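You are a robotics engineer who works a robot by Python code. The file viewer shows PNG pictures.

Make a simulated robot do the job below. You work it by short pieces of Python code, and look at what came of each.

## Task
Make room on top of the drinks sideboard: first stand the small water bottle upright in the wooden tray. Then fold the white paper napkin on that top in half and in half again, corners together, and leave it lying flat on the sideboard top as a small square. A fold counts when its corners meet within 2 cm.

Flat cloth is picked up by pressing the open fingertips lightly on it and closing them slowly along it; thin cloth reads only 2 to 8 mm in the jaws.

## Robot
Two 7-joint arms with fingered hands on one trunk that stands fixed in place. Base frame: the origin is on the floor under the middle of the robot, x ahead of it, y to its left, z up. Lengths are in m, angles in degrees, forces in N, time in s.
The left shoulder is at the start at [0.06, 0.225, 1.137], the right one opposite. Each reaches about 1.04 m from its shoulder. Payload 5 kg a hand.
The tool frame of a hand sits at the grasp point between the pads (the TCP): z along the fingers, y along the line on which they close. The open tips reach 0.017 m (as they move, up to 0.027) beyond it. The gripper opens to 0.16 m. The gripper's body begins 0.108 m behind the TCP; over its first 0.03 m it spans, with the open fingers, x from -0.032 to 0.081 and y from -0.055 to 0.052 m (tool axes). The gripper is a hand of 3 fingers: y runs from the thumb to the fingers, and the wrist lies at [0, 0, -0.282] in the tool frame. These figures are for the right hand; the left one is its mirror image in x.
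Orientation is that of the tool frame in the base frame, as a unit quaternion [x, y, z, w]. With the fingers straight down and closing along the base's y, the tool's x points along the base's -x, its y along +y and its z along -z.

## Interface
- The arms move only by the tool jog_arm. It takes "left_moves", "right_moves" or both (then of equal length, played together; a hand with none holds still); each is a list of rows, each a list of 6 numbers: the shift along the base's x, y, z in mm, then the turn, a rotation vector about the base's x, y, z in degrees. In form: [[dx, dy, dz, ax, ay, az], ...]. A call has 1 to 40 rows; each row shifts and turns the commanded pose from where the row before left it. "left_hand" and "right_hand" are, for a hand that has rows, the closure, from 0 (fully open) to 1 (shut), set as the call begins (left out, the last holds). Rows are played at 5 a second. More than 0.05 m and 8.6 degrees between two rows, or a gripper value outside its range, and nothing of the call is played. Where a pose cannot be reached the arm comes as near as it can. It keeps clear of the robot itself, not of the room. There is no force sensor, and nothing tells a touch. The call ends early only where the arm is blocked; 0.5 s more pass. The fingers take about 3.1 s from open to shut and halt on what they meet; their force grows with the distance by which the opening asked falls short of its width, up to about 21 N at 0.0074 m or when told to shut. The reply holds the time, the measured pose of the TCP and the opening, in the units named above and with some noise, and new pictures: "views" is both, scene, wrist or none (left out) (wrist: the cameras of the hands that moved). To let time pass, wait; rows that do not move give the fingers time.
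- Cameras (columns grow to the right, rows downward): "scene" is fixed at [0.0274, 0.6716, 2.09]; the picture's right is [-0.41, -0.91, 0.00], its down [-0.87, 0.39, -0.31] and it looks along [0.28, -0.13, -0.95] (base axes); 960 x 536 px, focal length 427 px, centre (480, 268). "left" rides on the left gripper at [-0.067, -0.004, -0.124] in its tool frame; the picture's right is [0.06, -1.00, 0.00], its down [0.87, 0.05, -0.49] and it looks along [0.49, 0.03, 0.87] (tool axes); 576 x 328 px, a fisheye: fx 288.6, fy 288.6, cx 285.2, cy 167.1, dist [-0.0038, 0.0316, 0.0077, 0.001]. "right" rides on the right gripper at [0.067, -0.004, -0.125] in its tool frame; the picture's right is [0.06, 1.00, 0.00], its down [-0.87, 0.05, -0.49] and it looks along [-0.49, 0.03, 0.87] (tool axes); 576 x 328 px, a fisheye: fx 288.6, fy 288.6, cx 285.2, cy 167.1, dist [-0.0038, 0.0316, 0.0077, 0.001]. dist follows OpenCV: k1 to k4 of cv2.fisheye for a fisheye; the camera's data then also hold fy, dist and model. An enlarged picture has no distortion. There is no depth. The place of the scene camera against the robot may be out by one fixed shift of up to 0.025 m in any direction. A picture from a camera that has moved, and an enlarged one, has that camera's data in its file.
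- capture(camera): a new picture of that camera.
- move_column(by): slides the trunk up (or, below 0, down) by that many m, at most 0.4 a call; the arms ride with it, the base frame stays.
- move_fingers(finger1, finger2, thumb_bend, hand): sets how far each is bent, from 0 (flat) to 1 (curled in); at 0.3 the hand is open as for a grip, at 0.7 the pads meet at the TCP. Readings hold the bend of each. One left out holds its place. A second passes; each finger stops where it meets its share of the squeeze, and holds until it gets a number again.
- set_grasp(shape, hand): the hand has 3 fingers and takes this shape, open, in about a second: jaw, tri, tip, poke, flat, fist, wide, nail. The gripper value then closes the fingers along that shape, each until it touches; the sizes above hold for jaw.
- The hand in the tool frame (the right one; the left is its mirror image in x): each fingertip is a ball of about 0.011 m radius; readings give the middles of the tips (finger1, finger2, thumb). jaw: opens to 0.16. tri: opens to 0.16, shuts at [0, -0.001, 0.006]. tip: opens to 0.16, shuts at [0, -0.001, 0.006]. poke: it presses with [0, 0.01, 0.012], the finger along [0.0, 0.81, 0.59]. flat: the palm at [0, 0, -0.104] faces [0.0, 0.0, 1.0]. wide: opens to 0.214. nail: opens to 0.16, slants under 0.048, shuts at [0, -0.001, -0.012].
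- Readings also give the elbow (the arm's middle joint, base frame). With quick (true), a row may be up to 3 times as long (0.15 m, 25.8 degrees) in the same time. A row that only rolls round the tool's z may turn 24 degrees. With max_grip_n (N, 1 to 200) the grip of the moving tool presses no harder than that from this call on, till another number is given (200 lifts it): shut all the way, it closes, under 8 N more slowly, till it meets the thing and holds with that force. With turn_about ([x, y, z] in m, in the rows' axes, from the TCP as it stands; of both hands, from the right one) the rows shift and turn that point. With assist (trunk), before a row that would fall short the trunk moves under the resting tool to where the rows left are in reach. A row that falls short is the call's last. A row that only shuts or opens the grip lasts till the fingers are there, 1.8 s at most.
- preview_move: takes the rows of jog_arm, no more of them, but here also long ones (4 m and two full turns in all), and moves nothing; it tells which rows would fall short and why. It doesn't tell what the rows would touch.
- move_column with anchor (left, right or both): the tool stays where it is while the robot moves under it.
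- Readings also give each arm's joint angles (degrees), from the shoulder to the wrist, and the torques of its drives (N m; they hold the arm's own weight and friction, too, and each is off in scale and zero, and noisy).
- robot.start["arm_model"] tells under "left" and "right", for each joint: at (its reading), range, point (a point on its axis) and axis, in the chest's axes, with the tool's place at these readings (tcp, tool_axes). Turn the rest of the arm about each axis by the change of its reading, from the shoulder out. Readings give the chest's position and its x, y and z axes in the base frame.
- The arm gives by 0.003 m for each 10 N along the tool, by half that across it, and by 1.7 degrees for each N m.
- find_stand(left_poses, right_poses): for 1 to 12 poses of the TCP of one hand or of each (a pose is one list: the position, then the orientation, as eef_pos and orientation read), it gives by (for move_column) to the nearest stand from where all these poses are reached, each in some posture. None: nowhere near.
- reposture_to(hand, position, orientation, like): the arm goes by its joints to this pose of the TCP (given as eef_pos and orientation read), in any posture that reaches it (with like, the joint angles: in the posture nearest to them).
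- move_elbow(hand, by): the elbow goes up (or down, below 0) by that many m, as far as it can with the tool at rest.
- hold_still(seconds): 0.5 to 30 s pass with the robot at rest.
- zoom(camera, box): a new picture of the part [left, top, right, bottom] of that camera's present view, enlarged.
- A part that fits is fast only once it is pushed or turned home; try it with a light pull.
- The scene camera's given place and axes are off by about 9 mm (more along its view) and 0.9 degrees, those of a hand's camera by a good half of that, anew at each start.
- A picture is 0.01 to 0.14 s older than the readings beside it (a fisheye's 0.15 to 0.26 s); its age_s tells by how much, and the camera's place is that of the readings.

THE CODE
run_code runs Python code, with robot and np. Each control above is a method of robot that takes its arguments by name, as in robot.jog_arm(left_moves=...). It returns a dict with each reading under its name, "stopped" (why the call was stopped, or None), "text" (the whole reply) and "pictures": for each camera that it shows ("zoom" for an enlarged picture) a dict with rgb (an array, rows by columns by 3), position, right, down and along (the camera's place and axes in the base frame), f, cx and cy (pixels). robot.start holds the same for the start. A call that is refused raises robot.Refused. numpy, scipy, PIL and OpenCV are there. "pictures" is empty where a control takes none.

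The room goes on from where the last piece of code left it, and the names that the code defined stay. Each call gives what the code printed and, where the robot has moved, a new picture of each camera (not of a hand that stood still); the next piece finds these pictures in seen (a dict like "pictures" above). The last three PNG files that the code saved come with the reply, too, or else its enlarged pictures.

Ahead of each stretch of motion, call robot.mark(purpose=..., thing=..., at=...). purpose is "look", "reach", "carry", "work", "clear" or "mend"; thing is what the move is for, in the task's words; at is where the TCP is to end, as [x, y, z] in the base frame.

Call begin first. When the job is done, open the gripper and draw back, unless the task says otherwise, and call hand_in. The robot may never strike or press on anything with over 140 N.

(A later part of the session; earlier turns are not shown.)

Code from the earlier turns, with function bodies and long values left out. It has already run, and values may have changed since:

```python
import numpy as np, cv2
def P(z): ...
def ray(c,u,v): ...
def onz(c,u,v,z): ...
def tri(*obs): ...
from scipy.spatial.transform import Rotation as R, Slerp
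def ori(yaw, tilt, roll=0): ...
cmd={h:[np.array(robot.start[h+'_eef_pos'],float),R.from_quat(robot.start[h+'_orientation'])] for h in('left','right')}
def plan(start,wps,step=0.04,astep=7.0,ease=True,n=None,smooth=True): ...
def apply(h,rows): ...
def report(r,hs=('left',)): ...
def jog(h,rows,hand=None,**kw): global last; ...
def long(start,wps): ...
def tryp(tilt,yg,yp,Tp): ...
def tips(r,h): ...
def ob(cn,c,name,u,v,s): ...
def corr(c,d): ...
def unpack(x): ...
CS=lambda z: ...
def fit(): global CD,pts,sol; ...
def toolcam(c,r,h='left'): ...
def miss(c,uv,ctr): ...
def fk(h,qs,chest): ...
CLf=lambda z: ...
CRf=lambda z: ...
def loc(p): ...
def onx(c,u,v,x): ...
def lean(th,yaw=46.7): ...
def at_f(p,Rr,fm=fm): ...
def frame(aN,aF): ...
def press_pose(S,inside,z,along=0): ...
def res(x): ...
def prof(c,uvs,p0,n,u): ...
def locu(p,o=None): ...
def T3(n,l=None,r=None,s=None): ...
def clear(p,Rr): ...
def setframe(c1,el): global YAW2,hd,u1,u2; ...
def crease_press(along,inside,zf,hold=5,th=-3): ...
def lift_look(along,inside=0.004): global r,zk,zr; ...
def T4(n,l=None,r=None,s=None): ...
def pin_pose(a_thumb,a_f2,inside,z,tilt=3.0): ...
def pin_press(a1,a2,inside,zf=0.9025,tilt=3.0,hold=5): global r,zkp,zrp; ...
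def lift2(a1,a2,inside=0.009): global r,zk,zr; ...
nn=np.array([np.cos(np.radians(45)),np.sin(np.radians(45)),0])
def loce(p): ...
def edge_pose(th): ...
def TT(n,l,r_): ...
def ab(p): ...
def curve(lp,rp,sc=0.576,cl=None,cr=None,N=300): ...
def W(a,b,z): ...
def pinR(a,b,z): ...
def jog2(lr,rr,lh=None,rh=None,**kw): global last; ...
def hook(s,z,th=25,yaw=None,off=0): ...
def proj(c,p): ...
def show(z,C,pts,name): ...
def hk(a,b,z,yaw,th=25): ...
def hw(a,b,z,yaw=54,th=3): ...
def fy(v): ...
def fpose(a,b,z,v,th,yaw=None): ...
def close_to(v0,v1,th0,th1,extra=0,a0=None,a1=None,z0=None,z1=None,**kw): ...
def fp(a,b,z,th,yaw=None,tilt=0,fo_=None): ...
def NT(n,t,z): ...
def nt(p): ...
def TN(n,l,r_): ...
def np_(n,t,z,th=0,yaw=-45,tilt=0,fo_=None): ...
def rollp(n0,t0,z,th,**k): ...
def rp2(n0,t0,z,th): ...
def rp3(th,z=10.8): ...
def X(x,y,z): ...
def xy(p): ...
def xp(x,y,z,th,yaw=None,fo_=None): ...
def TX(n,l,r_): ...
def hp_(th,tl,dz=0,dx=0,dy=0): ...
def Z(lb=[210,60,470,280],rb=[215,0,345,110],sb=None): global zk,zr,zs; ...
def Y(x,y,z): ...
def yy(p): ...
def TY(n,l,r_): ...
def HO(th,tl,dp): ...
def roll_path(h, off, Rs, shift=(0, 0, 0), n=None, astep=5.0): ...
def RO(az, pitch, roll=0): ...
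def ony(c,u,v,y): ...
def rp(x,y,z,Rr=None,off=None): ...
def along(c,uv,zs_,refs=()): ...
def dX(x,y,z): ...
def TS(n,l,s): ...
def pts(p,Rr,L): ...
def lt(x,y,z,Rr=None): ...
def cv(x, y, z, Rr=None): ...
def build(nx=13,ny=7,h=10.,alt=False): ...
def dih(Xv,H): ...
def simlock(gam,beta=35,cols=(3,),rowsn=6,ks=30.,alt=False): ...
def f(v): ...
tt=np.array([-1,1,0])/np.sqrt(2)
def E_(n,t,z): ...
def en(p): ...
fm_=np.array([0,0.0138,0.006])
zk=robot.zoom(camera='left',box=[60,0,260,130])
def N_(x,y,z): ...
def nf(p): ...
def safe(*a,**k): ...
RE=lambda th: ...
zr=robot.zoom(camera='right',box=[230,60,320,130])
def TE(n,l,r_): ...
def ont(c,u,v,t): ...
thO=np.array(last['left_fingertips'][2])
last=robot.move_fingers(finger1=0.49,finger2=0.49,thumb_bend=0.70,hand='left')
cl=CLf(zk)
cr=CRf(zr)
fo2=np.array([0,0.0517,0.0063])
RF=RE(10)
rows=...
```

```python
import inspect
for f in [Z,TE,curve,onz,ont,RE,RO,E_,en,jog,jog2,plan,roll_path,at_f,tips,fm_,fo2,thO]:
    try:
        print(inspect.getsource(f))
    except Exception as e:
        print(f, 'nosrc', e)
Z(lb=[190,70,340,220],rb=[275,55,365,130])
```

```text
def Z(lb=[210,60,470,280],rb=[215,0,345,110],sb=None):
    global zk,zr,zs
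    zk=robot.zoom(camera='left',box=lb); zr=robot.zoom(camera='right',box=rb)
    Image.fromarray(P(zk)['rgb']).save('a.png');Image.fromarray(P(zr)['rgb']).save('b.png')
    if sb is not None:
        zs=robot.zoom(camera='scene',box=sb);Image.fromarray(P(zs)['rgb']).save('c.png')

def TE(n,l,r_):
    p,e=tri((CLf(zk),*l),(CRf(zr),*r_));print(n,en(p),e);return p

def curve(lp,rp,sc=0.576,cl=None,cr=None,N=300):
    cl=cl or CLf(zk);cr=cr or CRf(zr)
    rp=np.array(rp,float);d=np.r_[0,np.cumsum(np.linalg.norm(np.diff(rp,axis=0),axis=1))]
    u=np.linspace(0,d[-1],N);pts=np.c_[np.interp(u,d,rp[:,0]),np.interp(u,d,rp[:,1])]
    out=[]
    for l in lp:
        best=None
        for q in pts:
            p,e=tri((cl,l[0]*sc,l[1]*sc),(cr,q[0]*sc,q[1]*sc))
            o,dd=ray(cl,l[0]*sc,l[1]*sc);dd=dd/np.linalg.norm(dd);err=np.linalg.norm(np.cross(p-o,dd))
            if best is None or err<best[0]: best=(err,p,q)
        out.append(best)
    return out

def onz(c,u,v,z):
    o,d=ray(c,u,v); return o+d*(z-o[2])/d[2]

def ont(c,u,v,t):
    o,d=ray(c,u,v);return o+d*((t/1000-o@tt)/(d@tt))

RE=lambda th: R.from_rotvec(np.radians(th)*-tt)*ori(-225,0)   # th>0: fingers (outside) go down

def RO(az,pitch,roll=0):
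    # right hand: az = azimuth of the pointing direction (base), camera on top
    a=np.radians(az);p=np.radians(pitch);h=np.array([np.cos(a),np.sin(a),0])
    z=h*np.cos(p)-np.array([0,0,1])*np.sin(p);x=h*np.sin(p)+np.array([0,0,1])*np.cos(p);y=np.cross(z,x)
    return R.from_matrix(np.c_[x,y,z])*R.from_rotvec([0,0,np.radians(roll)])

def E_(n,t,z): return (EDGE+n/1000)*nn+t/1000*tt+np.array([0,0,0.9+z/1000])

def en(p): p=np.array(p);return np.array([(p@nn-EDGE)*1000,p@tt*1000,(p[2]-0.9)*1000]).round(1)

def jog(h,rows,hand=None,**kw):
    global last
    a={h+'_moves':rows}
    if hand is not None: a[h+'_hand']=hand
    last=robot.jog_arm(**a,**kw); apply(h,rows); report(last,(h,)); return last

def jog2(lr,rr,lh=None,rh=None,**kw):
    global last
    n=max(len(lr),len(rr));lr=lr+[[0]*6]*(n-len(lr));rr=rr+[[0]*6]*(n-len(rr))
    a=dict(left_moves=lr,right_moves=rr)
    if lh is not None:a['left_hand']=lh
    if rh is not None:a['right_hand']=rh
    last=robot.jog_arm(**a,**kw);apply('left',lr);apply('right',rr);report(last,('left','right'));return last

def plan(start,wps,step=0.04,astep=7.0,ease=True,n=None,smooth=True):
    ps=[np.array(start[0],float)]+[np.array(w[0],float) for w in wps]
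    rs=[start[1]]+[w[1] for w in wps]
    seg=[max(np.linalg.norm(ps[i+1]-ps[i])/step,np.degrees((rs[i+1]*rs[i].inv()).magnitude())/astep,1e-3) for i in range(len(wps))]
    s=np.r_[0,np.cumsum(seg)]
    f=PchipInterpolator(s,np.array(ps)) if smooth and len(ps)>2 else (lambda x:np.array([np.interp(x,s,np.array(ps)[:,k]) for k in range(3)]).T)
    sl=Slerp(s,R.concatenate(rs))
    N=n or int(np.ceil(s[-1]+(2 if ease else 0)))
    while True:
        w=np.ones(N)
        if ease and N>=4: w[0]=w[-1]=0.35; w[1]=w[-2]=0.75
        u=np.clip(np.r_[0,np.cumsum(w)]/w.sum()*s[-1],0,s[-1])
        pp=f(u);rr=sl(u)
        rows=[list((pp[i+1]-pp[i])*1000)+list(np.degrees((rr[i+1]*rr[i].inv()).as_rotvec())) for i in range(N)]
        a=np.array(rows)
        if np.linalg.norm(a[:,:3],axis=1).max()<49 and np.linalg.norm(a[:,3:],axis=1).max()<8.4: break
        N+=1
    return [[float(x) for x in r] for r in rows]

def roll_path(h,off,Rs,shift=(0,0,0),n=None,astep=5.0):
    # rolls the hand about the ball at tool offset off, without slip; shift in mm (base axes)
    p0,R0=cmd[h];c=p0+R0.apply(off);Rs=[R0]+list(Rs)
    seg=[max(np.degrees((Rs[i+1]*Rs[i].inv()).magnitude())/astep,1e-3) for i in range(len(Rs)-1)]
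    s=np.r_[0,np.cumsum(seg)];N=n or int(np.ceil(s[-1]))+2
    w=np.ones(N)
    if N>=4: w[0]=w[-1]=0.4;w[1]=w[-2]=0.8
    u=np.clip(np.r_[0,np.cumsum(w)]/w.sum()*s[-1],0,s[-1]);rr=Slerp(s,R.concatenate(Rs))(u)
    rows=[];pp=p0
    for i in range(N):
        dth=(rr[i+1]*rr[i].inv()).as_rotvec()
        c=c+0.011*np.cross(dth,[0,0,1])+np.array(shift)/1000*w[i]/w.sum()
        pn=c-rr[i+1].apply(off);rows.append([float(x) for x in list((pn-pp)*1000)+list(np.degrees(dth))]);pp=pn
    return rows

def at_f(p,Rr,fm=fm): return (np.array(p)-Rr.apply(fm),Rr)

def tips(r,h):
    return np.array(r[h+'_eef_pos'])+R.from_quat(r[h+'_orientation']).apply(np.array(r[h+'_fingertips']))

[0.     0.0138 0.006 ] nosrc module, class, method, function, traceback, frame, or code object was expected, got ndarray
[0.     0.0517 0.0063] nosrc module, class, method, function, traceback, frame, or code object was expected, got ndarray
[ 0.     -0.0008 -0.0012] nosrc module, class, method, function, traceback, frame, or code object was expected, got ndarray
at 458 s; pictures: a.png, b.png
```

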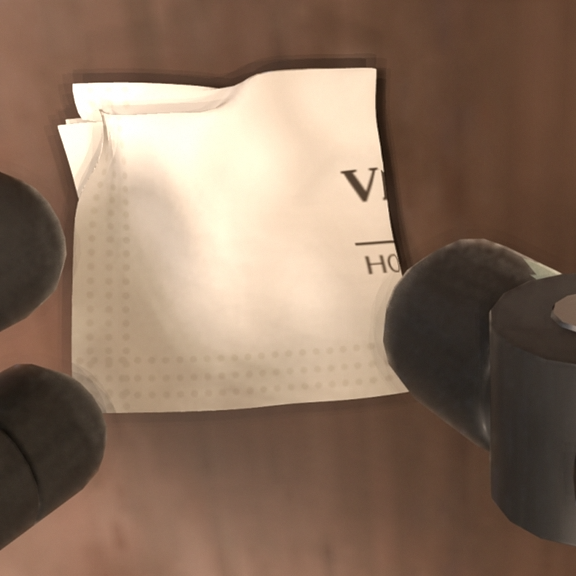

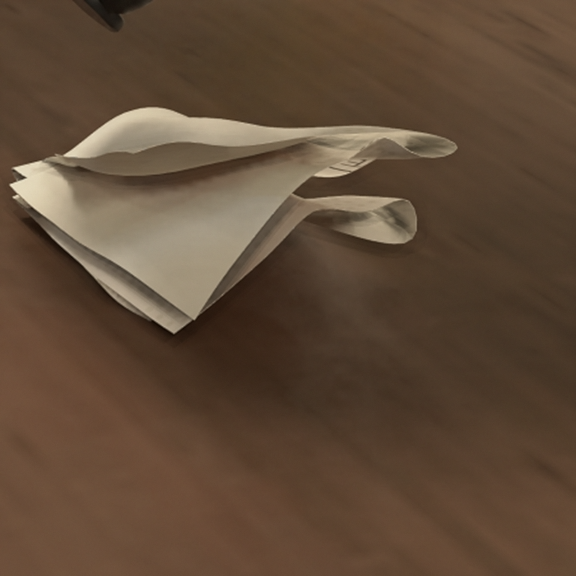

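```python
print(P(zk)['rgb'].shape,P(zr)['rgb'].shape)
cl=CLf(zk);cr=CRf(zr)
print('left cam',en(P(zk)['position']),'right cam',en(P(zr)['position']))
def show(res):
    for e,p,q in res: print(en(p),round(e*1000,1),q.round(0))
print('L1 open end')
show(curve([(112,412),(160,412),(200,411),(250,408),(300,404),(350,399),(400,394)],[(60,158),(100,155),(135,152),(165,150),(195,143),(250,143),(300,142),(350,138),(400,135),(456,148)],sc=1))
print('L1 open side')
show(curve([(104,115),(95,165),(77,205),(72,280),(72,360)],[(55,157),(70,160),(100,155),(135,152),(165,150),(195,143),(250,143)],sc=1))
TE('fold open corner L3?',(58,125),(12,183));TE('tab',(73,84),(12,169));TE('L1 fold corner',(104,113),(55,157))
for nme,uv in [('UO',(175,333)),('NI/UI',(195,320))]:
    for z in (0.901,0.903,0.906): print(nme,en(onz(cr,*uv,z)))
for nme,uv in [('NF',(456,148)),('NF2',(420,158)),('UF',(414,203)),('UF low',(400,243)),('ridge L2',(315,165)),('ridge L3',(297,195)),('ridge L1',(315,142))]:
    print(nme,[en(ont(cr,*uv,t)) for t in (-98,-103)])
robot.zoom(camera='scene',box=[330,130,490,290])
```

```text
(576, 576, 3) (576, 576, 3)
left cam [104.3  -2.9 193.8] right cam [ -86.1 -326.2  144.1]
L1 open end
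[ 60.  -97.7  34. ] 0.0 [153. 151.]
[ 68.3 -98.3  34.3] 0.0 [199. 143.]
[ 75.2 -99.1  33.7] 0.0 [239. 143.]
[ 83.9 -99.8  32.9] 0.0 [284. 142.]
[  92.7 -100.3   32.2] 0.0 [330. 140.]
[ 101.8 -100.4   31.6] 0.1 [375. 137.]
[ 110.8 -101.1   30.1] 0.0 [418. 139.]
L1 open side
[ 65.2 -51.5  14.2] 1.4 [ 55. 157.]
[ 62.2 -58.8  17.4] 0.7 [ 55. 157.]
[ 58.7 -64.7  20.3] 0.9 [ 55. 157.]
[ 55.5 -76.1  24.8] 0.0 [ 63. 159.]
[ 54.1 -88.7  30.5] 0.0 [ 93. 156.]
fold open corner L3? [ 56.1 -53.3  11.3] [0.001, 0.001]
tab [ 59.6 -46.5  10.7] [0.0007, 0.0007]
L1 fold corner [ 65.3 -51.3  14.1] [0.0014, 0.0014]
UO [ 67.  -98.8   1. ]
UO [  65. -102.    3.]
UO [  61.9 -106.8    6. ]
NI/UI [ 72.7 -96.    1. ]
NI/UI [ 70.6 -99.2   3. ]
NI/UI [  67.4 -104.1    6. ]
NF [array([122.3, -98. ,  25.7]), array([ 117.9, -103. ,   28.3])]
NF2 [array([114.6, -98. ,  25. ]), array([ 110.4, -103. ,   27.6])]
UF [array([115.3, -98. ,  16.7]), array([ 111. , -103. ,   19.5])]
UF low [array([113.8, -98. ,   9.3]), array([ 109.6, -103. ,   12.3])]
ridge L2 [array([ 92.2, -98. ,  27.1]), array([  88.4, -103. ,   29.6])]
ridge L3 [array([ 89.3, -98. ,  22.2]), array([  85.6, -103. ,   24.9])]
ridge L1 [array([ 91.4, -98. ,  31.2]), array([  87.7, -103. ,   33.6])]
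at 458 s; pictures: 862_zoom.png
```

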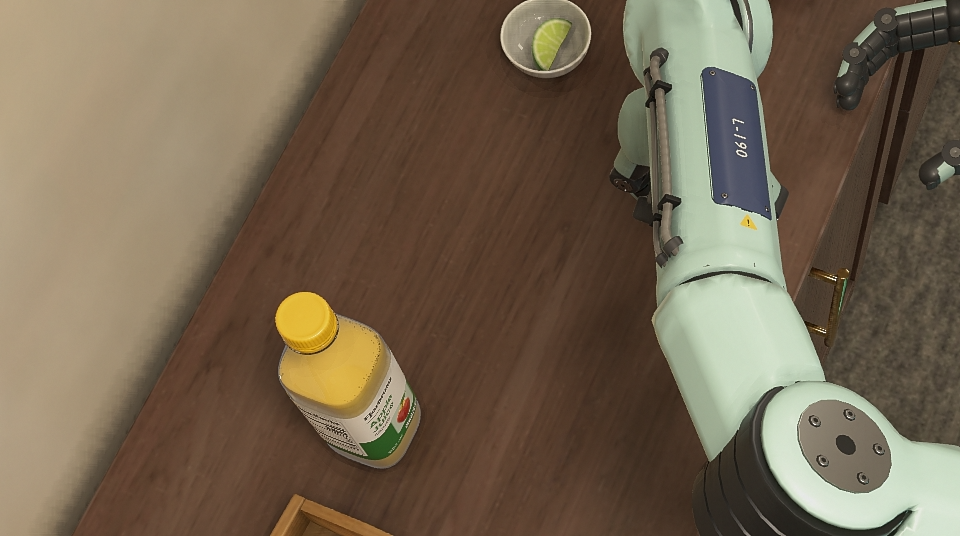

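```python
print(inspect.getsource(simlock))
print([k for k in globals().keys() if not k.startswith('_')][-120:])
robot.zoom(camera='right',box=[272,62,352,112])
```

```text
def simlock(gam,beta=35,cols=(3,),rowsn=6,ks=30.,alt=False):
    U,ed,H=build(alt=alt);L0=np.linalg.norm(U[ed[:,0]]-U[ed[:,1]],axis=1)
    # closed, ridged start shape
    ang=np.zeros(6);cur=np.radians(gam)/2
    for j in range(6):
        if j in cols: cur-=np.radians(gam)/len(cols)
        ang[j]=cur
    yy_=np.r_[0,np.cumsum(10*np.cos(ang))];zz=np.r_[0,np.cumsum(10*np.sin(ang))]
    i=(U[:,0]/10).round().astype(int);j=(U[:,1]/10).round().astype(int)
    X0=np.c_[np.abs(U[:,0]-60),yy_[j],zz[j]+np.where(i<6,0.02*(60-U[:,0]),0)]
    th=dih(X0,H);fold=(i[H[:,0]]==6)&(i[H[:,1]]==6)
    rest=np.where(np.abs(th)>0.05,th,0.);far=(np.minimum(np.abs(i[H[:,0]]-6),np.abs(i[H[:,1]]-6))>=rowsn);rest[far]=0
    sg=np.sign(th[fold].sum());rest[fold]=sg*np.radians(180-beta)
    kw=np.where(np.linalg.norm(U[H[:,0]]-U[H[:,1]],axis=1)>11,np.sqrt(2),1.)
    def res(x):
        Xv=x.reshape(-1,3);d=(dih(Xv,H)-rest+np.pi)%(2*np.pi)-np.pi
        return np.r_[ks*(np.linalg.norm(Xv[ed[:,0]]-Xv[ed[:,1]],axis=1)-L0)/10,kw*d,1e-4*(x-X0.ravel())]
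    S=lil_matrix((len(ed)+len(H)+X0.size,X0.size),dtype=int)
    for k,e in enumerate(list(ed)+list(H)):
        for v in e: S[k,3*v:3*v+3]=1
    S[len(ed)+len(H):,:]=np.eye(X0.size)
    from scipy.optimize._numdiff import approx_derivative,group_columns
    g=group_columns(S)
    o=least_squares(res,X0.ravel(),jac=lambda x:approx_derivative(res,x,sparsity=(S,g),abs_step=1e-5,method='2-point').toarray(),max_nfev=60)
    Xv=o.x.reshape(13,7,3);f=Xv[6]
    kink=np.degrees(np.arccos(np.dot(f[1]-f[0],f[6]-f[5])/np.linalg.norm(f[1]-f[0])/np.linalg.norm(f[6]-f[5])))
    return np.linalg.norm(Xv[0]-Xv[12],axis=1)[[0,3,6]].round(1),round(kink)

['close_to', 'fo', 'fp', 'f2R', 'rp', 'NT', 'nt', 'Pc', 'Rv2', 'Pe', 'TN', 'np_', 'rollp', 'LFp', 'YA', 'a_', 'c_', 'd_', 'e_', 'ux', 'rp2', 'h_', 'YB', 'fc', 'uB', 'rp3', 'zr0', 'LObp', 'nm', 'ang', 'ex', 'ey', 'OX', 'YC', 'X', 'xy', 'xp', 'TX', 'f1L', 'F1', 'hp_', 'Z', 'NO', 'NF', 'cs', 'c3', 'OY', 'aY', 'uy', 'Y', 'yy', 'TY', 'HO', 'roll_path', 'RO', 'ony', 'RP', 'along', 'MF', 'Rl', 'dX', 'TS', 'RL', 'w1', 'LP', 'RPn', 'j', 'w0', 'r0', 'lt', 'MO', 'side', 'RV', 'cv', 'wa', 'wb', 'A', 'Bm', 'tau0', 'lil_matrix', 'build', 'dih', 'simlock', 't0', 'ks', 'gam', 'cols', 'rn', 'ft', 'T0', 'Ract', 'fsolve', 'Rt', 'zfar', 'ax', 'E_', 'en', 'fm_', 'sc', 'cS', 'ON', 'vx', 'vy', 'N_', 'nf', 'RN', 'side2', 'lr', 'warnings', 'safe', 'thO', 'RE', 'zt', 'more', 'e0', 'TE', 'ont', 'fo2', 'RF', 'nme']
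at 458 s; pictures: 863_zoom.png
```

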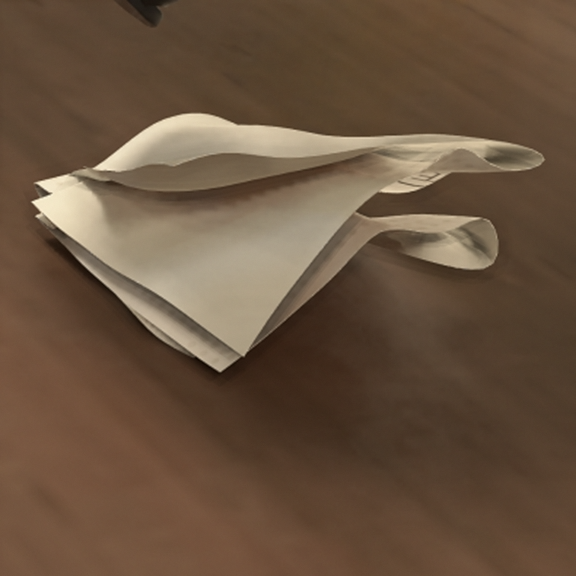

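```python
print(en(cmd['left'][0]),(cmd['left'][1]*RE(0).inv()).as_rotvec(degrees=True).round(1))
pT=E_(88.5,-78,23.5)
robot.mark(purpose='mend',thing='white paper napkin',at=[float(x) for x in pT])
p0=en(cmd['left'][0])
rows=plan(cmd['left'],[(E_(88.5,-78,58),RE(0)),(E_(88.5,-78,42),RE(0)),(pT,RE(0))],step=0.008,astep=2)
print(len(rows))
jog('left',rows,hand=0.78)
print([en(p) for p in tips(last,'left')])
Z(lb=[190,70,380,260],rb=[262,42,372,132])
```

```text
[107.3 -70.   67. ] [ 2.1 -2.1  0. ]
10
t 460.6 stopped None chest [-0.0004, 0.0008, 1.1383]
left pos [0.5699 0.4573 0.9245] err mm [ 1.7 -0.6  1. ] ang [-0.03 -0.36  0.08] open 0.0356 bend [0.61, 0.61, 0.61]
  tips [[-0.0157, 0.0278, 0.0059], [0.0147, 0.0281, 0.0059], [0.0002, -0.0296, 0.0045]]
  q [62.5, 48.4, 65.7, 96.4, -93.5, 88.1, -138.3] tau [-6.12, -34.67, 13.28, -4.39, -0.01, 0.04, 0.07] elbow [0.2342, 0.5547, 1.2899]
[array([ 61.5, -64. ,  18.4]), array([ 61.3, -94.4,  18.6]), array([119. , -79.8,  20.1])]
at 461 s; pictures: scene, left, a.png, b.png
```

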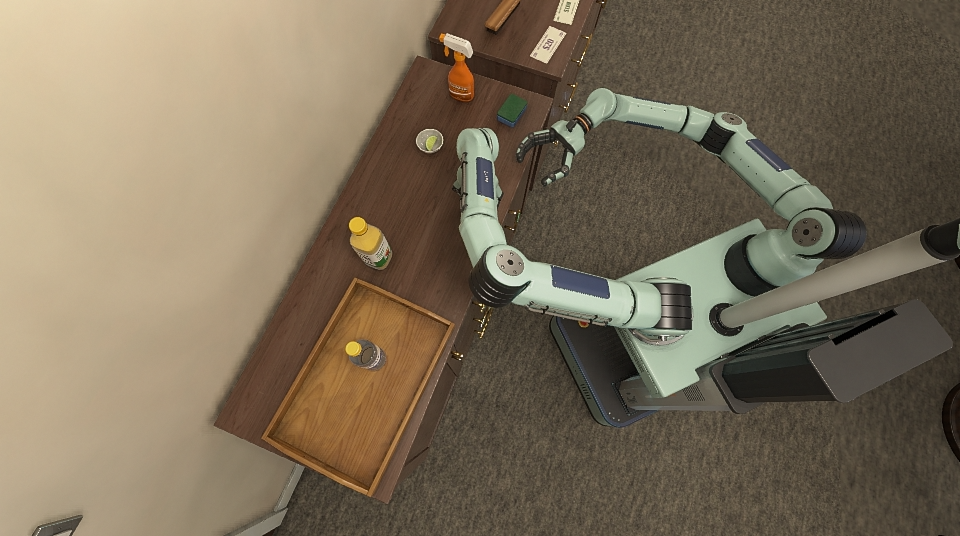

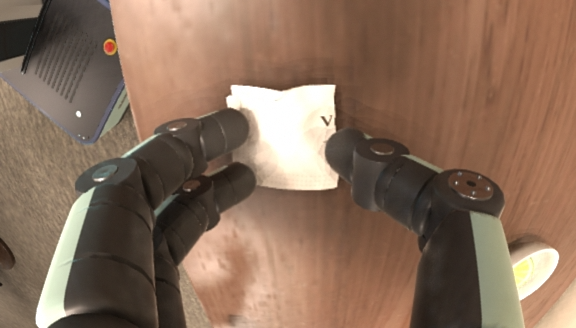

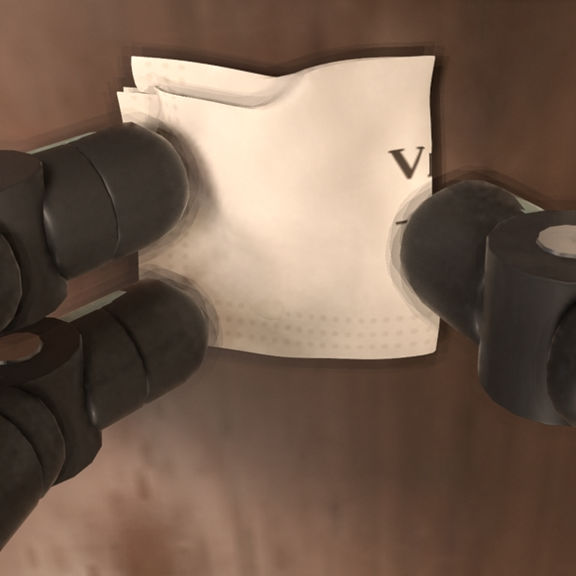

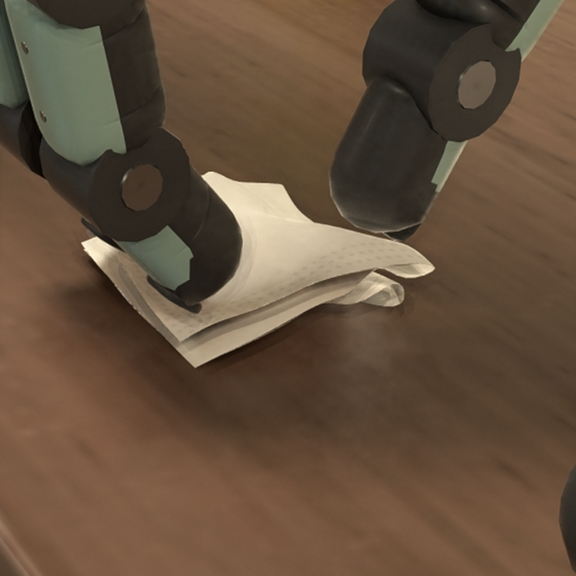

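```python
cl=CLf(zk);cr=CRf(zr)
print('L1 open end')
show(curve([(215,349),(250,353),(280,356),(320,358),(360,358),(400,356),(436,353)],[(181,341),(220,321),(265,302),(310,285),(350,272),(390,265),(420,264),(436,268)],sc=1))
TE('NF',(437,353),(435,268));TE('fold open corner',(117,92),(82,243));
print('fold line')
show(curve([(434,56),(380,57),(330,60),(300,70)],[(200,180),(208,172),(240,180),(283,184),(300,210)],sc=1))
for nme,uv in [('UO',(197,366)),('NO',(181,341))]:
    for z in (0.901,0.904,0.908): print(nme,en(onz(cr,*uv,z)))
robot.zoom(camera='right',box=[272,66,362,116])
```

```text
L1 open end
[  71.8 -100.8   11.6] 0.1 [237. 314.]
[  78.8 -101.    13.2] 0.1 [266. 302.]
[  84.7 -101.3   14.5] 0.0 [291. 292.]
[  92.5 -101.5   15.7] 0.1 [323. 281.]
[ 100.4 -101.4   16.6] 0.1 [354. 271.]
[ 108.1 -101.5   16.5] 0.0 [382. 266.]
[ 115.1 -101.6   15.9] 0.0 [409. 264.]
NF [ 117.6 -104.2   14.8] [0.0024, 0.0024]
fold open corner [ 60.2 -49.5   7.8] [0.0004, 0.0004]
fold line
[113.5 -45.1  13.3] 0.0 [267. 182.]
[104.5 -44.3  15.2] 0.0 [234. 178.]
[ 96.4 -43.8  17.1] 0.0 [206. 174.]
[ 92.5 -45.7  16.8] 1.0 [200. 180.]
UO [  63.3 -100.7    1. ]
UO [  60.3 -105.4    4. ]
UO [  56.3 -111.8    8. ]
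NO [ 65.6 -89.5   1. ]
NO [ 62.5 -94.5   4. ]
NO [  58.4 -101.1    8. ]
at 461 s; pictures: 868_zoom.png
```

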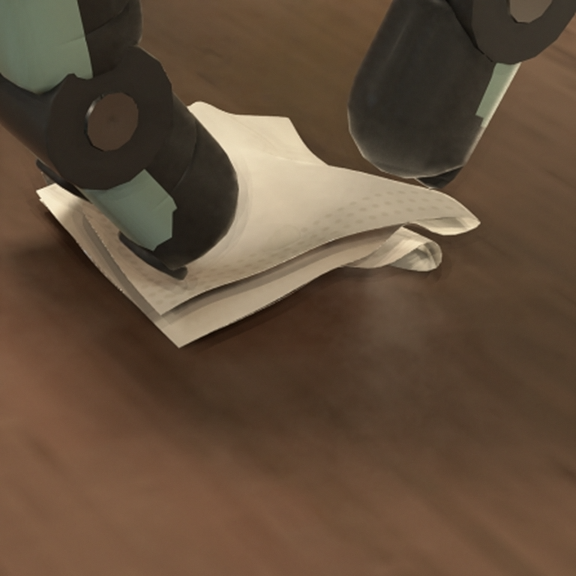

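```python
robot.mark(purpose='work',thing='white paper napkin',at=[float(x) for x in cmd['left'][0]])
jog('left',[[0]*6]*2,hand=0.875)
print([en(p) for p in tips(last,'left')])
Z(lb=[190,70,380,260],rb=[262,42,372,132])
```

```text
t 461.5 stopped None chest [-0.0004, 0.0008, 1.1383]
left pos [0.5699 0.4573 0.9249] err mm [ 1.7 -0.6  1.4] ang [-0.03 -0.36  0.08] open 0.0208 bend [0.65, 0.66, 0.66]
  tips [[-0.0165, 0.0198, 0.0056], [0.0149, 0.019, 0.0044], [0.0002, -0.0178, 0.0026]]
  q [62.5, 48.4, 65.8, 96.4, -93.4, 88.1, -138.3] tau [-6.25, -34.59, 13.11, -4.73, 0.06, 0.12, 0.04] elbow [0.2342, 0.5547, 1.2899]
[array([ 69.5, -63.2,  19.1]), array([ 70.4, -94.6,  20.5]), array([107.2, -79.8,  22.4])]
at 462 s; pictures: scene, left, a.png, b.png
```

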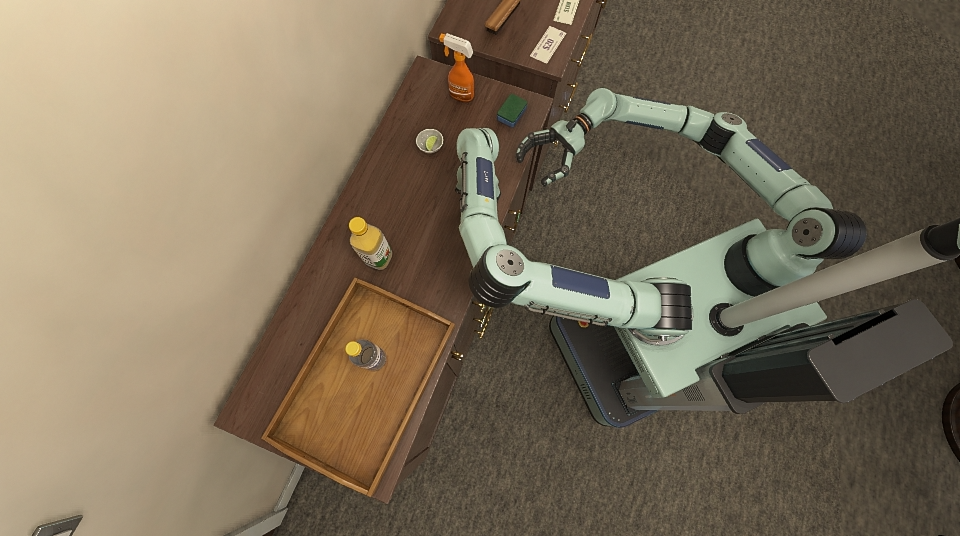

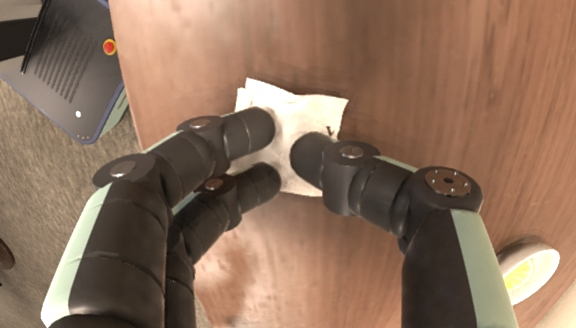

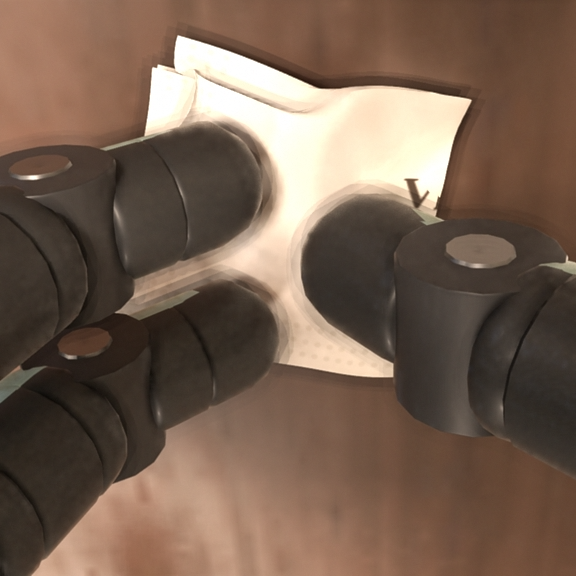

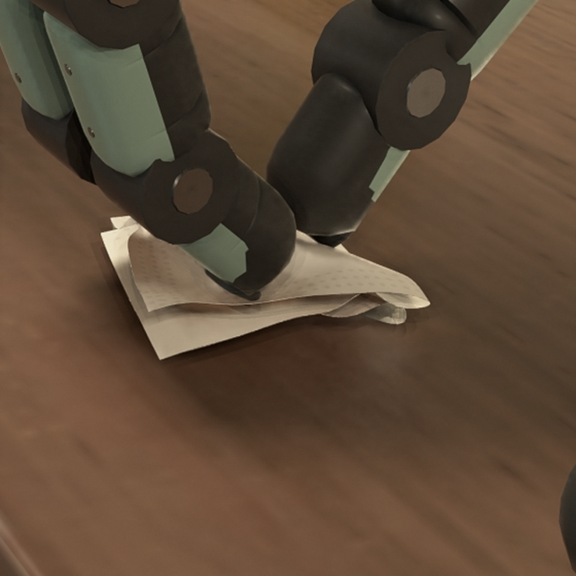

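```python
pT=E_(86,-78,60)
robot.mark(purpose='mend',thing='white paper napkin',at=[float(x) for x in pT])
rows=plan(cmd['left'],[(E_(88.5,-78,40),RE(0))],step=0.008,astep=2,n=3)
jog('left',rows)
rows=plan(cmd['left'],[(pT,RE(0))],step=0.008,astep=2,n=4)
jog('left',rows,hand=0.68)
print([en(p) for p in tips(last,'left')])
Z(lb=[190,60,370,240],rb=[262,42,372,132])
```

```text
t 462.9 stopped None chest [-0.0004, 0.0008, 1.1383]
left pos [0.5689 0.4562 0.9422] err mm [ 0.7 -1.7  2.2] ang [ 0.08 -0.41  0.08] open 0.0178 bend [0.65, 0.65, 0.66]
  tips [[-0.015, 0.0193, 0.0074], [0.0149, 0.0202, 0.0057], [0.0002, -0.0221, 0.0051]]
  q [62.2, 46.8, 66.3, 96.1, -92.1, 89.1, -139.3] tau [-6.17, -33.99, 13.14, -5.05, 0.04, 0.09, -0.01] elbow [0.2343, 0.5527, 1.3013]
t 464.1 stopped None chest [-0.0004, 0.0008, 1.1374]
left pos [0.5659 0.4545 0.9617] err mm [-0.5 -1.6  1.7] ang [-0.03 -0.36 -0.03] open 0.0498 bend [0.57, 0.57, 0.58]
  tips [[-0.0142, 0.0358, 0.0059], [0.015, 0.0349, 0.0065], [-0.0002, -0.0371, 0.005]]
  q [62.6, 45.2, 67.7, 95.8, -91.2, 90.9, -140.6] tau [-6.48, -34.41, 12.72, -5.73, 0.11, 0.23, 0.02] elbow [0.2252, 0.5475, 1.3092]
[array([ 48.8, -64.6,  55.6]), array([ 49.7, -93.8,  55.1]), array([121.7, -78.6,  56.9])]
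at 464 s; pictures: scene, left, a.png, b.png
```

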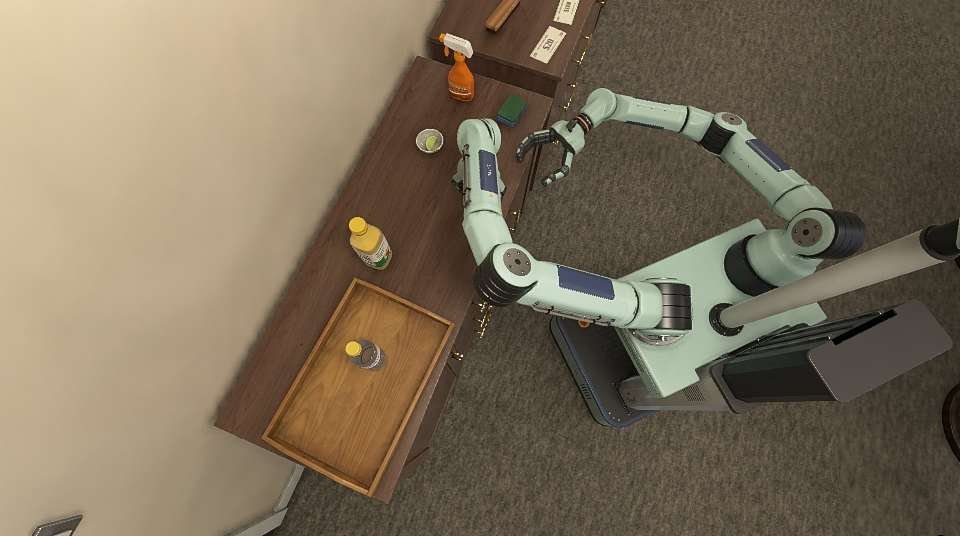

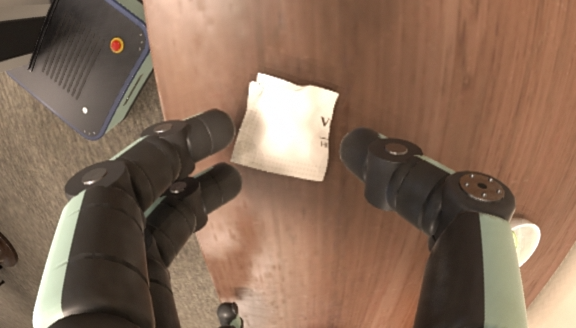

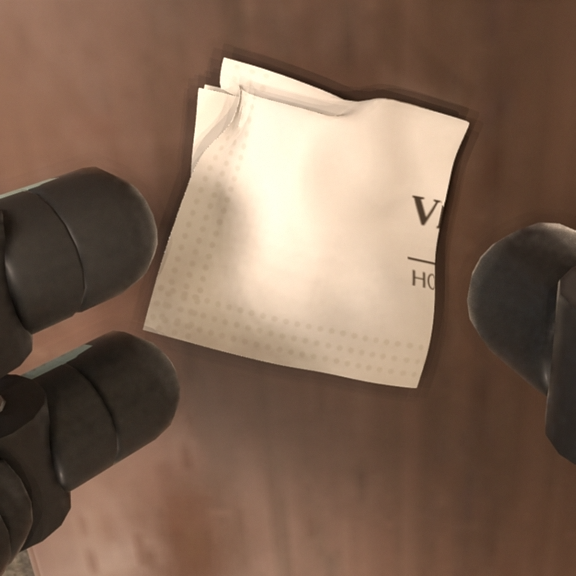

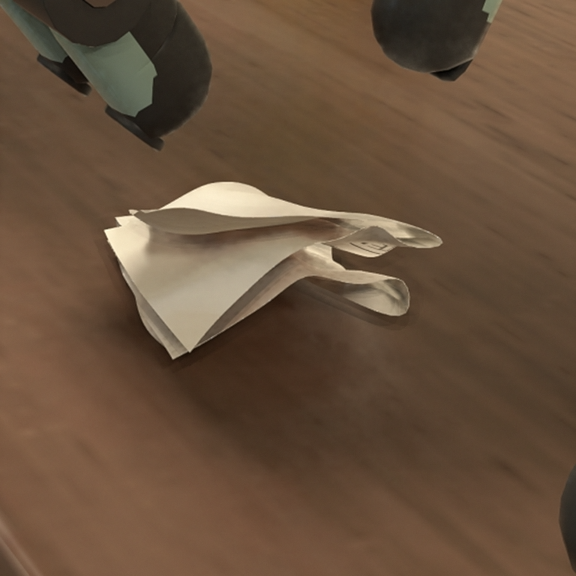

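```python
cl=CLf(zk);cr=CRf(zr)
TE('NO',(143,329),(135,214));TE('NF',(417,387),(442,241));TE('fold open corner',(198,88),(105,231));TE('tab',(224,58),(116,218));TE('L1 fold corner',(241,90),(130,211))
print('L1 open end')
show(curve([(143,329),(180,340),(220,350),(260,361),(300,370),(350,380),(400,386)],[(130,213),(135,214),(160,209),(190,208),(230,215),(280,218),(330,217),(380,225),(420,235),(442,241)],sc=1))
for nme,uv in [('UO',(173,358)),('NI',(190,352))]:
    for z in (0.901,0.904,0.908): print(nme,en(onz(cr,*uv,z)))
for z in (0.905,0.91,0.915): print('fold folded corner',en(onz(cl,469,122,z)))
for nme,uv in [('UF',(408,290)),('UF low',(400,316)),('ridge L2',(305,243)),('ridge L3',(302,275))]:
    print(nme,[en(ont(cr,*uv,t)) for t in (-100,-105)])
robot.zoom(camera='right',box=[276,68,356,118])
```

```text
NO [ 51.2 -90.9  32.2] [0.0, 0.0]
NF [ 109.  -113.8   26.3] [0.0026, 0.0026]
fold open corner [ 65.7 -49.6   9.9] [0.0007, 0.0007]
tab [ 71.4 -44.1  10. ] [0.0006, 0.0006]
L1 fold corner [ 73.5 -49.2  13.4] [0.0004, 0.0004]
L1 open end
[ 51.2 -90.9  32.2] 0.0 [135. 214.]
[ 58.4 -93.3  33.2] 0.0 [172. 209.]
[ 66.1 -96.4  32.7] 0.1 [213. 212.]
[ 74.  -99.9  32. ] 0.1 [254. 216.]
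[  82.  -102.8   31.7] 0.0 [296. 218.]
[  92.2 -106.1   31.2] 0.0 [345. 219.]
[ 102.9 -109.7   29. ] 0.0 [396. 229.]
UO [ 60.2 -95.6   1. ]
UO [  57.2 -100.5    4. ]
UO [  53.3 -107.     8. ]
NI [ 65.  -94.6   1. ]
NI [ 61.9 -99.5   4. ]
NI [  57.9 -106.     8. ]
fold folded corner [120.1 -60.7   5. ]
fold folded corner [119.2 -59.4  10. ]
fold folded corner [118.2 -58.   15. ]
UF [array([ 117.8, -100. ,    8.7]), array([ 113.4, -105. ,   11.7])]
UF low [array([ 117. , -100. ,    2.5]), array([ 112.6, -105. ,    5.6])]
ridge L2 [array([  87.4, -100. ,   24.4]), array([  83.7, -105. ,   27. ])]
ridge L3 [array([  87.8, -100. ,   17.2]), array([  84.2, -105. ,   20. ])]
at 464 s; pictures: 878_zoom.png
```

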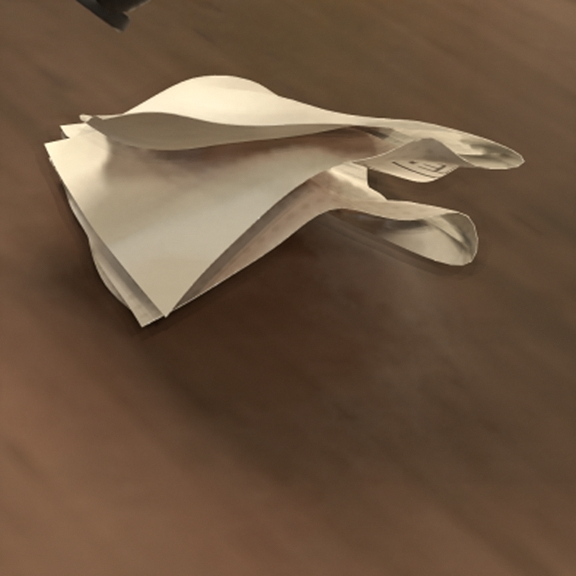

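```python
PSI=-11.
def UV(u,v,z,O=(87,-80),psi=None):
    a=np.radians(PSI if psi is None else psi)
    return E_(O[0]+u*np.cos(a)-v*np.sin(a),O[1]+u*np.sin(a)+v*np.cos(a),z)
def uv(p,O=(87,-80),psi=None):
    a=np.radians(PSI if psi is None else psi);e=en(p);d=e[:2]-np.array(O)
    return np.array([d[0]*np.cos(a)+d[1]*np.sin(a),-d[0]*np.sin(a)+d[1]*np.cos(a),e[2]]).round(1)
print(np.cross(nn,tt))
RU=lambda th: R.from_rotvec([0,0,np.radians(PSI)])*RE(th)
for px,z in [((192,178),0.918),((170,250),0.926),((436,250),0.920),((432,320),0.924)]: print(uv(onz(cl,*px,z)))
pT=UV(-2,-1,18.0)
rows=plan(cmd['left'],[(UV(-2,-1,52),RU(-0.5)),(UV(-2,-1,36),RU(-0.5)),(pT,RU(-0.5))],step=0.007,astep=4)
pv=robot.preview_move(left_moves=rows);print(pv['text'][:300],len(rows))
print(robot.start['arm_model']['left'])
```

```text
[ 0. -0.  1.]
[-26.6  10.1  18. ]
[-29.3  -2.4  26. ]
[24.5  2.  20. ]
[ 26.1 -12.1  24. ]
every row is in reach
left fingertips at the last pose, as now bent (base frame): [[0.53, 0.445, 0.914], [0.546, 0.42, 0.914], [0.598, 0.474, 0.915]] 10
{'at': [23.07, -27.36, 7.85, 132.93, -40.33, 82.19, 55.79], 'range': [[-129.0, 129.0], [-84.0, 118.0], [-147.0, 147.0], [2.0, 147.0], [-164.0, 164.0], [-164.0, 164.0], [-172.0, 172.0]], 'point': [[0.06, 0.1662, -0.1603], [0.06, 0.2247, 0.0001], [0.009, 0.241, 0.1081], [-0.0763, 0.2932, 0.3737], [0.0386, 0.3261, 0.3688], [0.2596, 0.3677, 0.2842], [0.2596, 0.3677, 0.2142]], 'axis': [[0.0, 0.3428, 0.9394], [-0.3919, 0.8643, -0.3154], [0.4228, -0.1353, -0.8961], [-0.2766, 0.9223, -0.2698], [-0.9198, -0.1728, 0.3522], [-0.4867, 0.7161, 0.5003], [0.0002, -0.0001, 1.0]], 'slides': [False, False, False, False, False, False, False], 'tcp': [0.2595, 0.3677, 0.0024], 'tool_axes': [[-1.0, 0.0001, 0.0002], [0.0001, 1.0, 0.0001], [-0.0002,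 0.0001, -1.0]]}
at 464 s; pictures: scene
```

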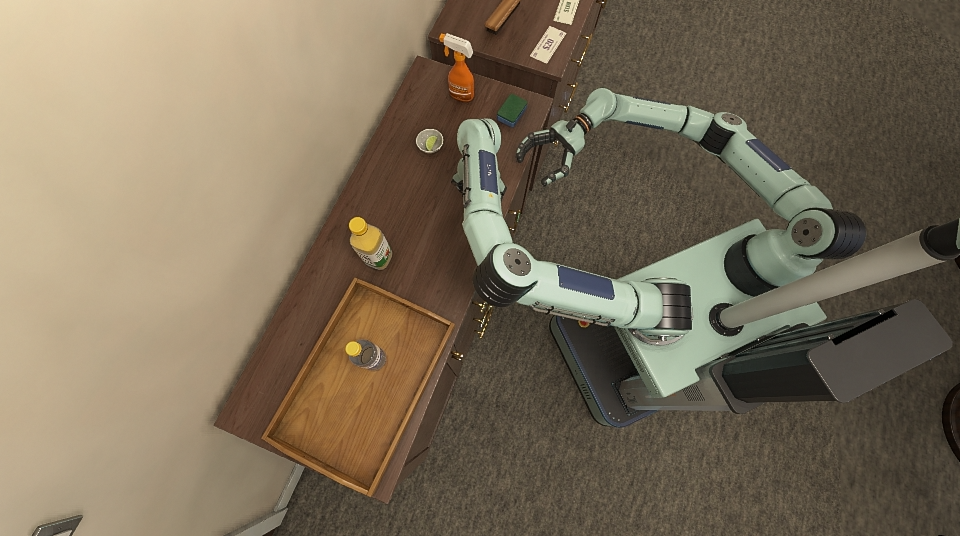

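```python
pT=UV(-2.5,-1,18.5)
robot.mark(purpose='mend',thing='white paper napkin',at=[float(x) for x in pT])
rows=plan(cmd['left'],[(UV(-2.5,-1,52),RU(-0.5)),(UV(-2.5,-1,36),RU(-0.5)),(pT,RU(-0.5))],step=0.006,astep=4)
jog('left',rows,hand=0.76)
print([uv(p) for p in tips(last,'left')])
Z(lb=[190,70,380,260],rb=[262,42,372,132])
```

```text
t 466.6 stopped None chest [-0.0002, 0.0008, 1.1379]
left pos [0.5681 0.4525 0.9182] err mm [ 1.1 -0.6 -0.3] ang [-0.12 -0.2   0.46] open 0.0391 bend [0.6, 0.61, 0.6]
  tips [[-0.0147, 0.0298, 0.0066], [0.0155, 0.0311, 0.006], [0.0001, -0.0308, 0.0053]]
  q [62.0, 48.8, 65.1, 96.3, -93.1, 88.0, -148.7] tau [-6.23, -34.35, 13.23, -4.85, 0.1, 0.13, -0.01] elbow [0.2384, 0.5573, 1.2865]
[array([-31.9,  12.2,  11.8]), array([-33. , -17.9,  12.5]), array([28.8, -2. , 12.7])]
at 467 s; pictures: scene, left, a.png, b.png
```

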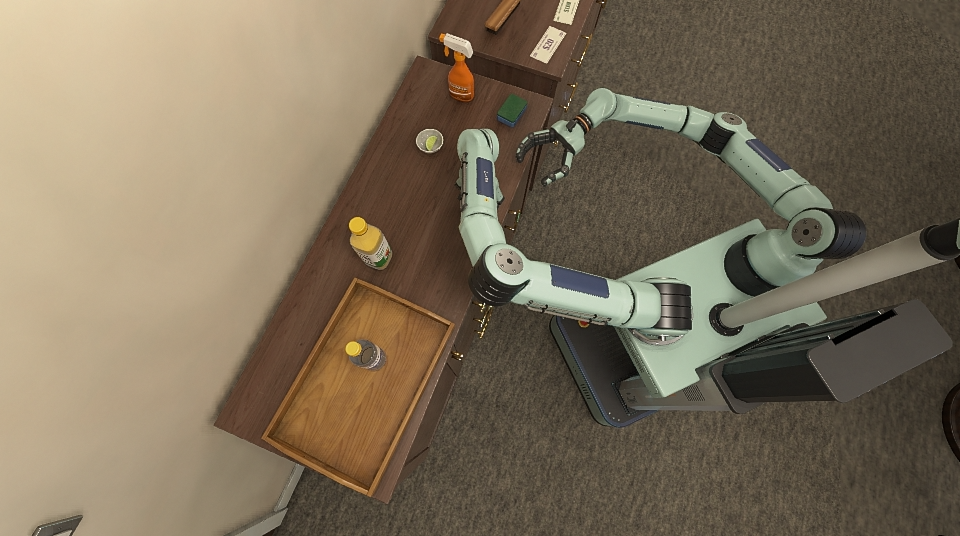

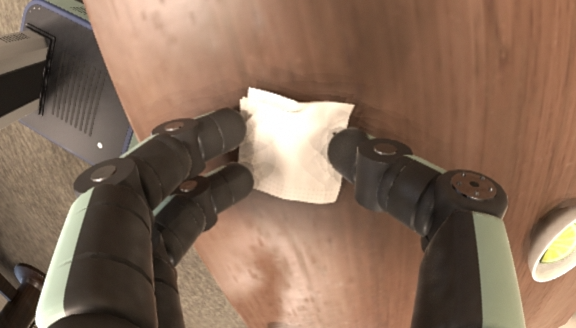

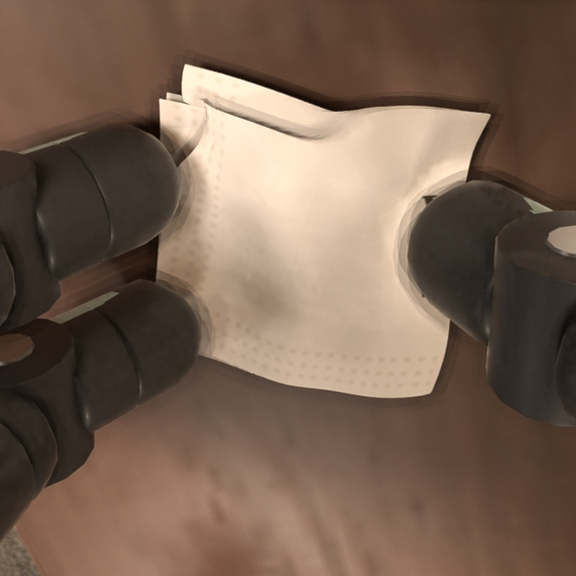

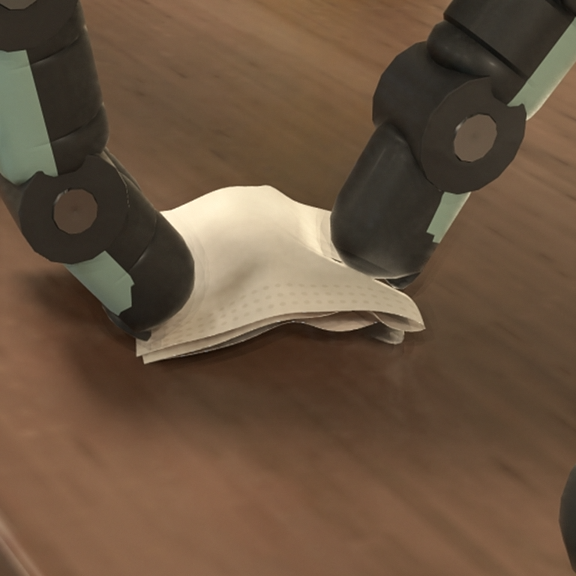

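```python
robot.mark(purpose='work',thing='white paper napkin',at=[float(x) for x in cmd['left'][0]])
jog('left',[[0,0,-0.4,0,0,0]]*2,hand=0.825)
print([uv(p) for p in tips(last,'left')])
Z(lb=[190,70,380,260],rb=[262,42,372,132])
```

```text
t 467.5 stopped None chest [-0.0004, 0.0007, 1.1379]
left pos [0.569  0.4535 0.9193] err mm [2.  0.4 1.6] ang [-0.12 -0.2   0.46] open 0.025 bend [0.68, 0.67, 0.65]
  tips [[-0.0143, 0.0176, 0.0029], [0.015, 0.0176, 0.0038], [0.0001, -0.0162, 0.0005]]
  q [62.0, 48.8, 65.1, 96.5, -93.1, 87.9, -148.6] tau [-6.39, -33.48, 12.61, -4.43, -0.02, 0.08, 0.08] elbow [0.2384, 0.5573, 1.2865]
[array([-18.4,  12.3,  16.5]), array([-18.2, -17. ,  15.7]), array([15.5, -1.8, 18.7])]
at 468 s; pictures: scene, left, a.png, b.png
```

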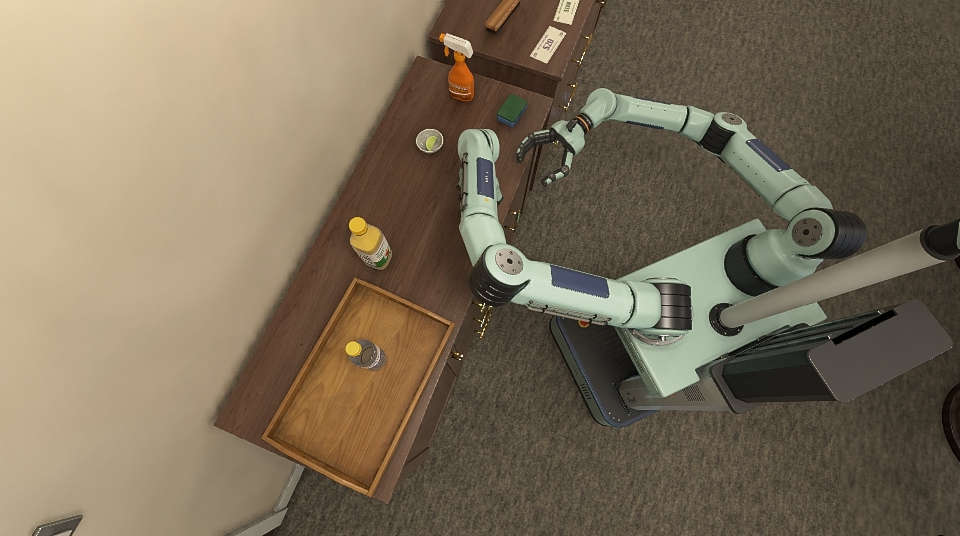

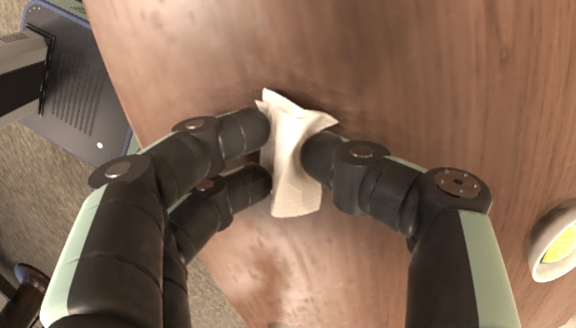

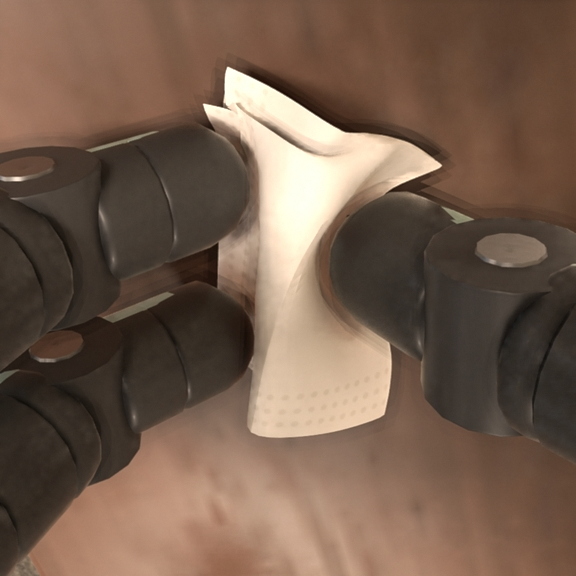

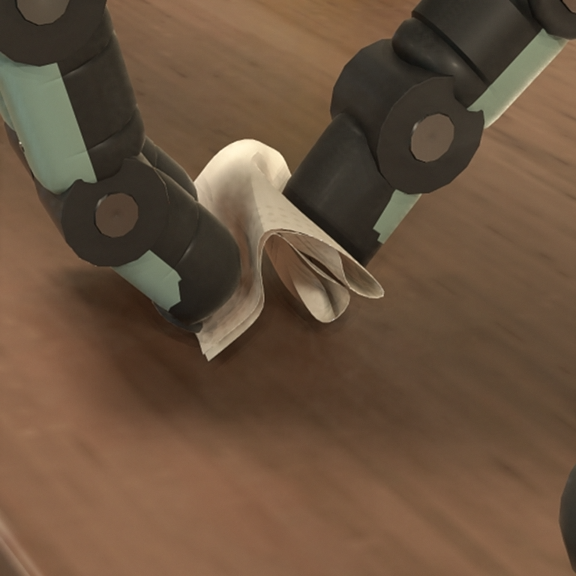

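```python
pT=cmd['left'][0]+np.array([0,0,0.048])
robot.mark(purpose='clear',thing='white paper napkin',at=[float(x) for x in pT])
rows=[[0,0,z,0,0,0] for z in (1.5,2.5,4,8,11,11,7,3)]
jog('left',rows,hand=0.66)
print([uv(p) for p in tips(last,'left')])
Z(lb=[200,50,370,220],rb=[268,48,368,128])
```

```text
t 469.7 stopped None chest [-0.0003, 0.0008, 1.1375]
left pos [0.5664 0.4528 0.9692] err mm [-0.6 -0.3  3.5] ang [-0.22 -0.14  0.46] open 0.0536 bend [0.57, 0.57, 0.57]
  tips [[-0.0148, 0.0377, 0.0057], [0.0157, 0.0366, 0.0059], [-0.0001, -0.0392, 0.0056]]
  q [62.2, 45.0, 68.1, 95.1, -90.7, 92.4, -152.3] tau [-5.89, -34.73, 13.39, -5.77, 0.0, 0.21, -0.02] elbow [0.2273, 0.5457, 1.312]
[array([-41. ,  13.5,  63.8]), array([-39.7, -17. ,  63.7]), array([36. , -0.5, 63.3])]
at 470 s; pictures: scene, left, a.png, b.png
```

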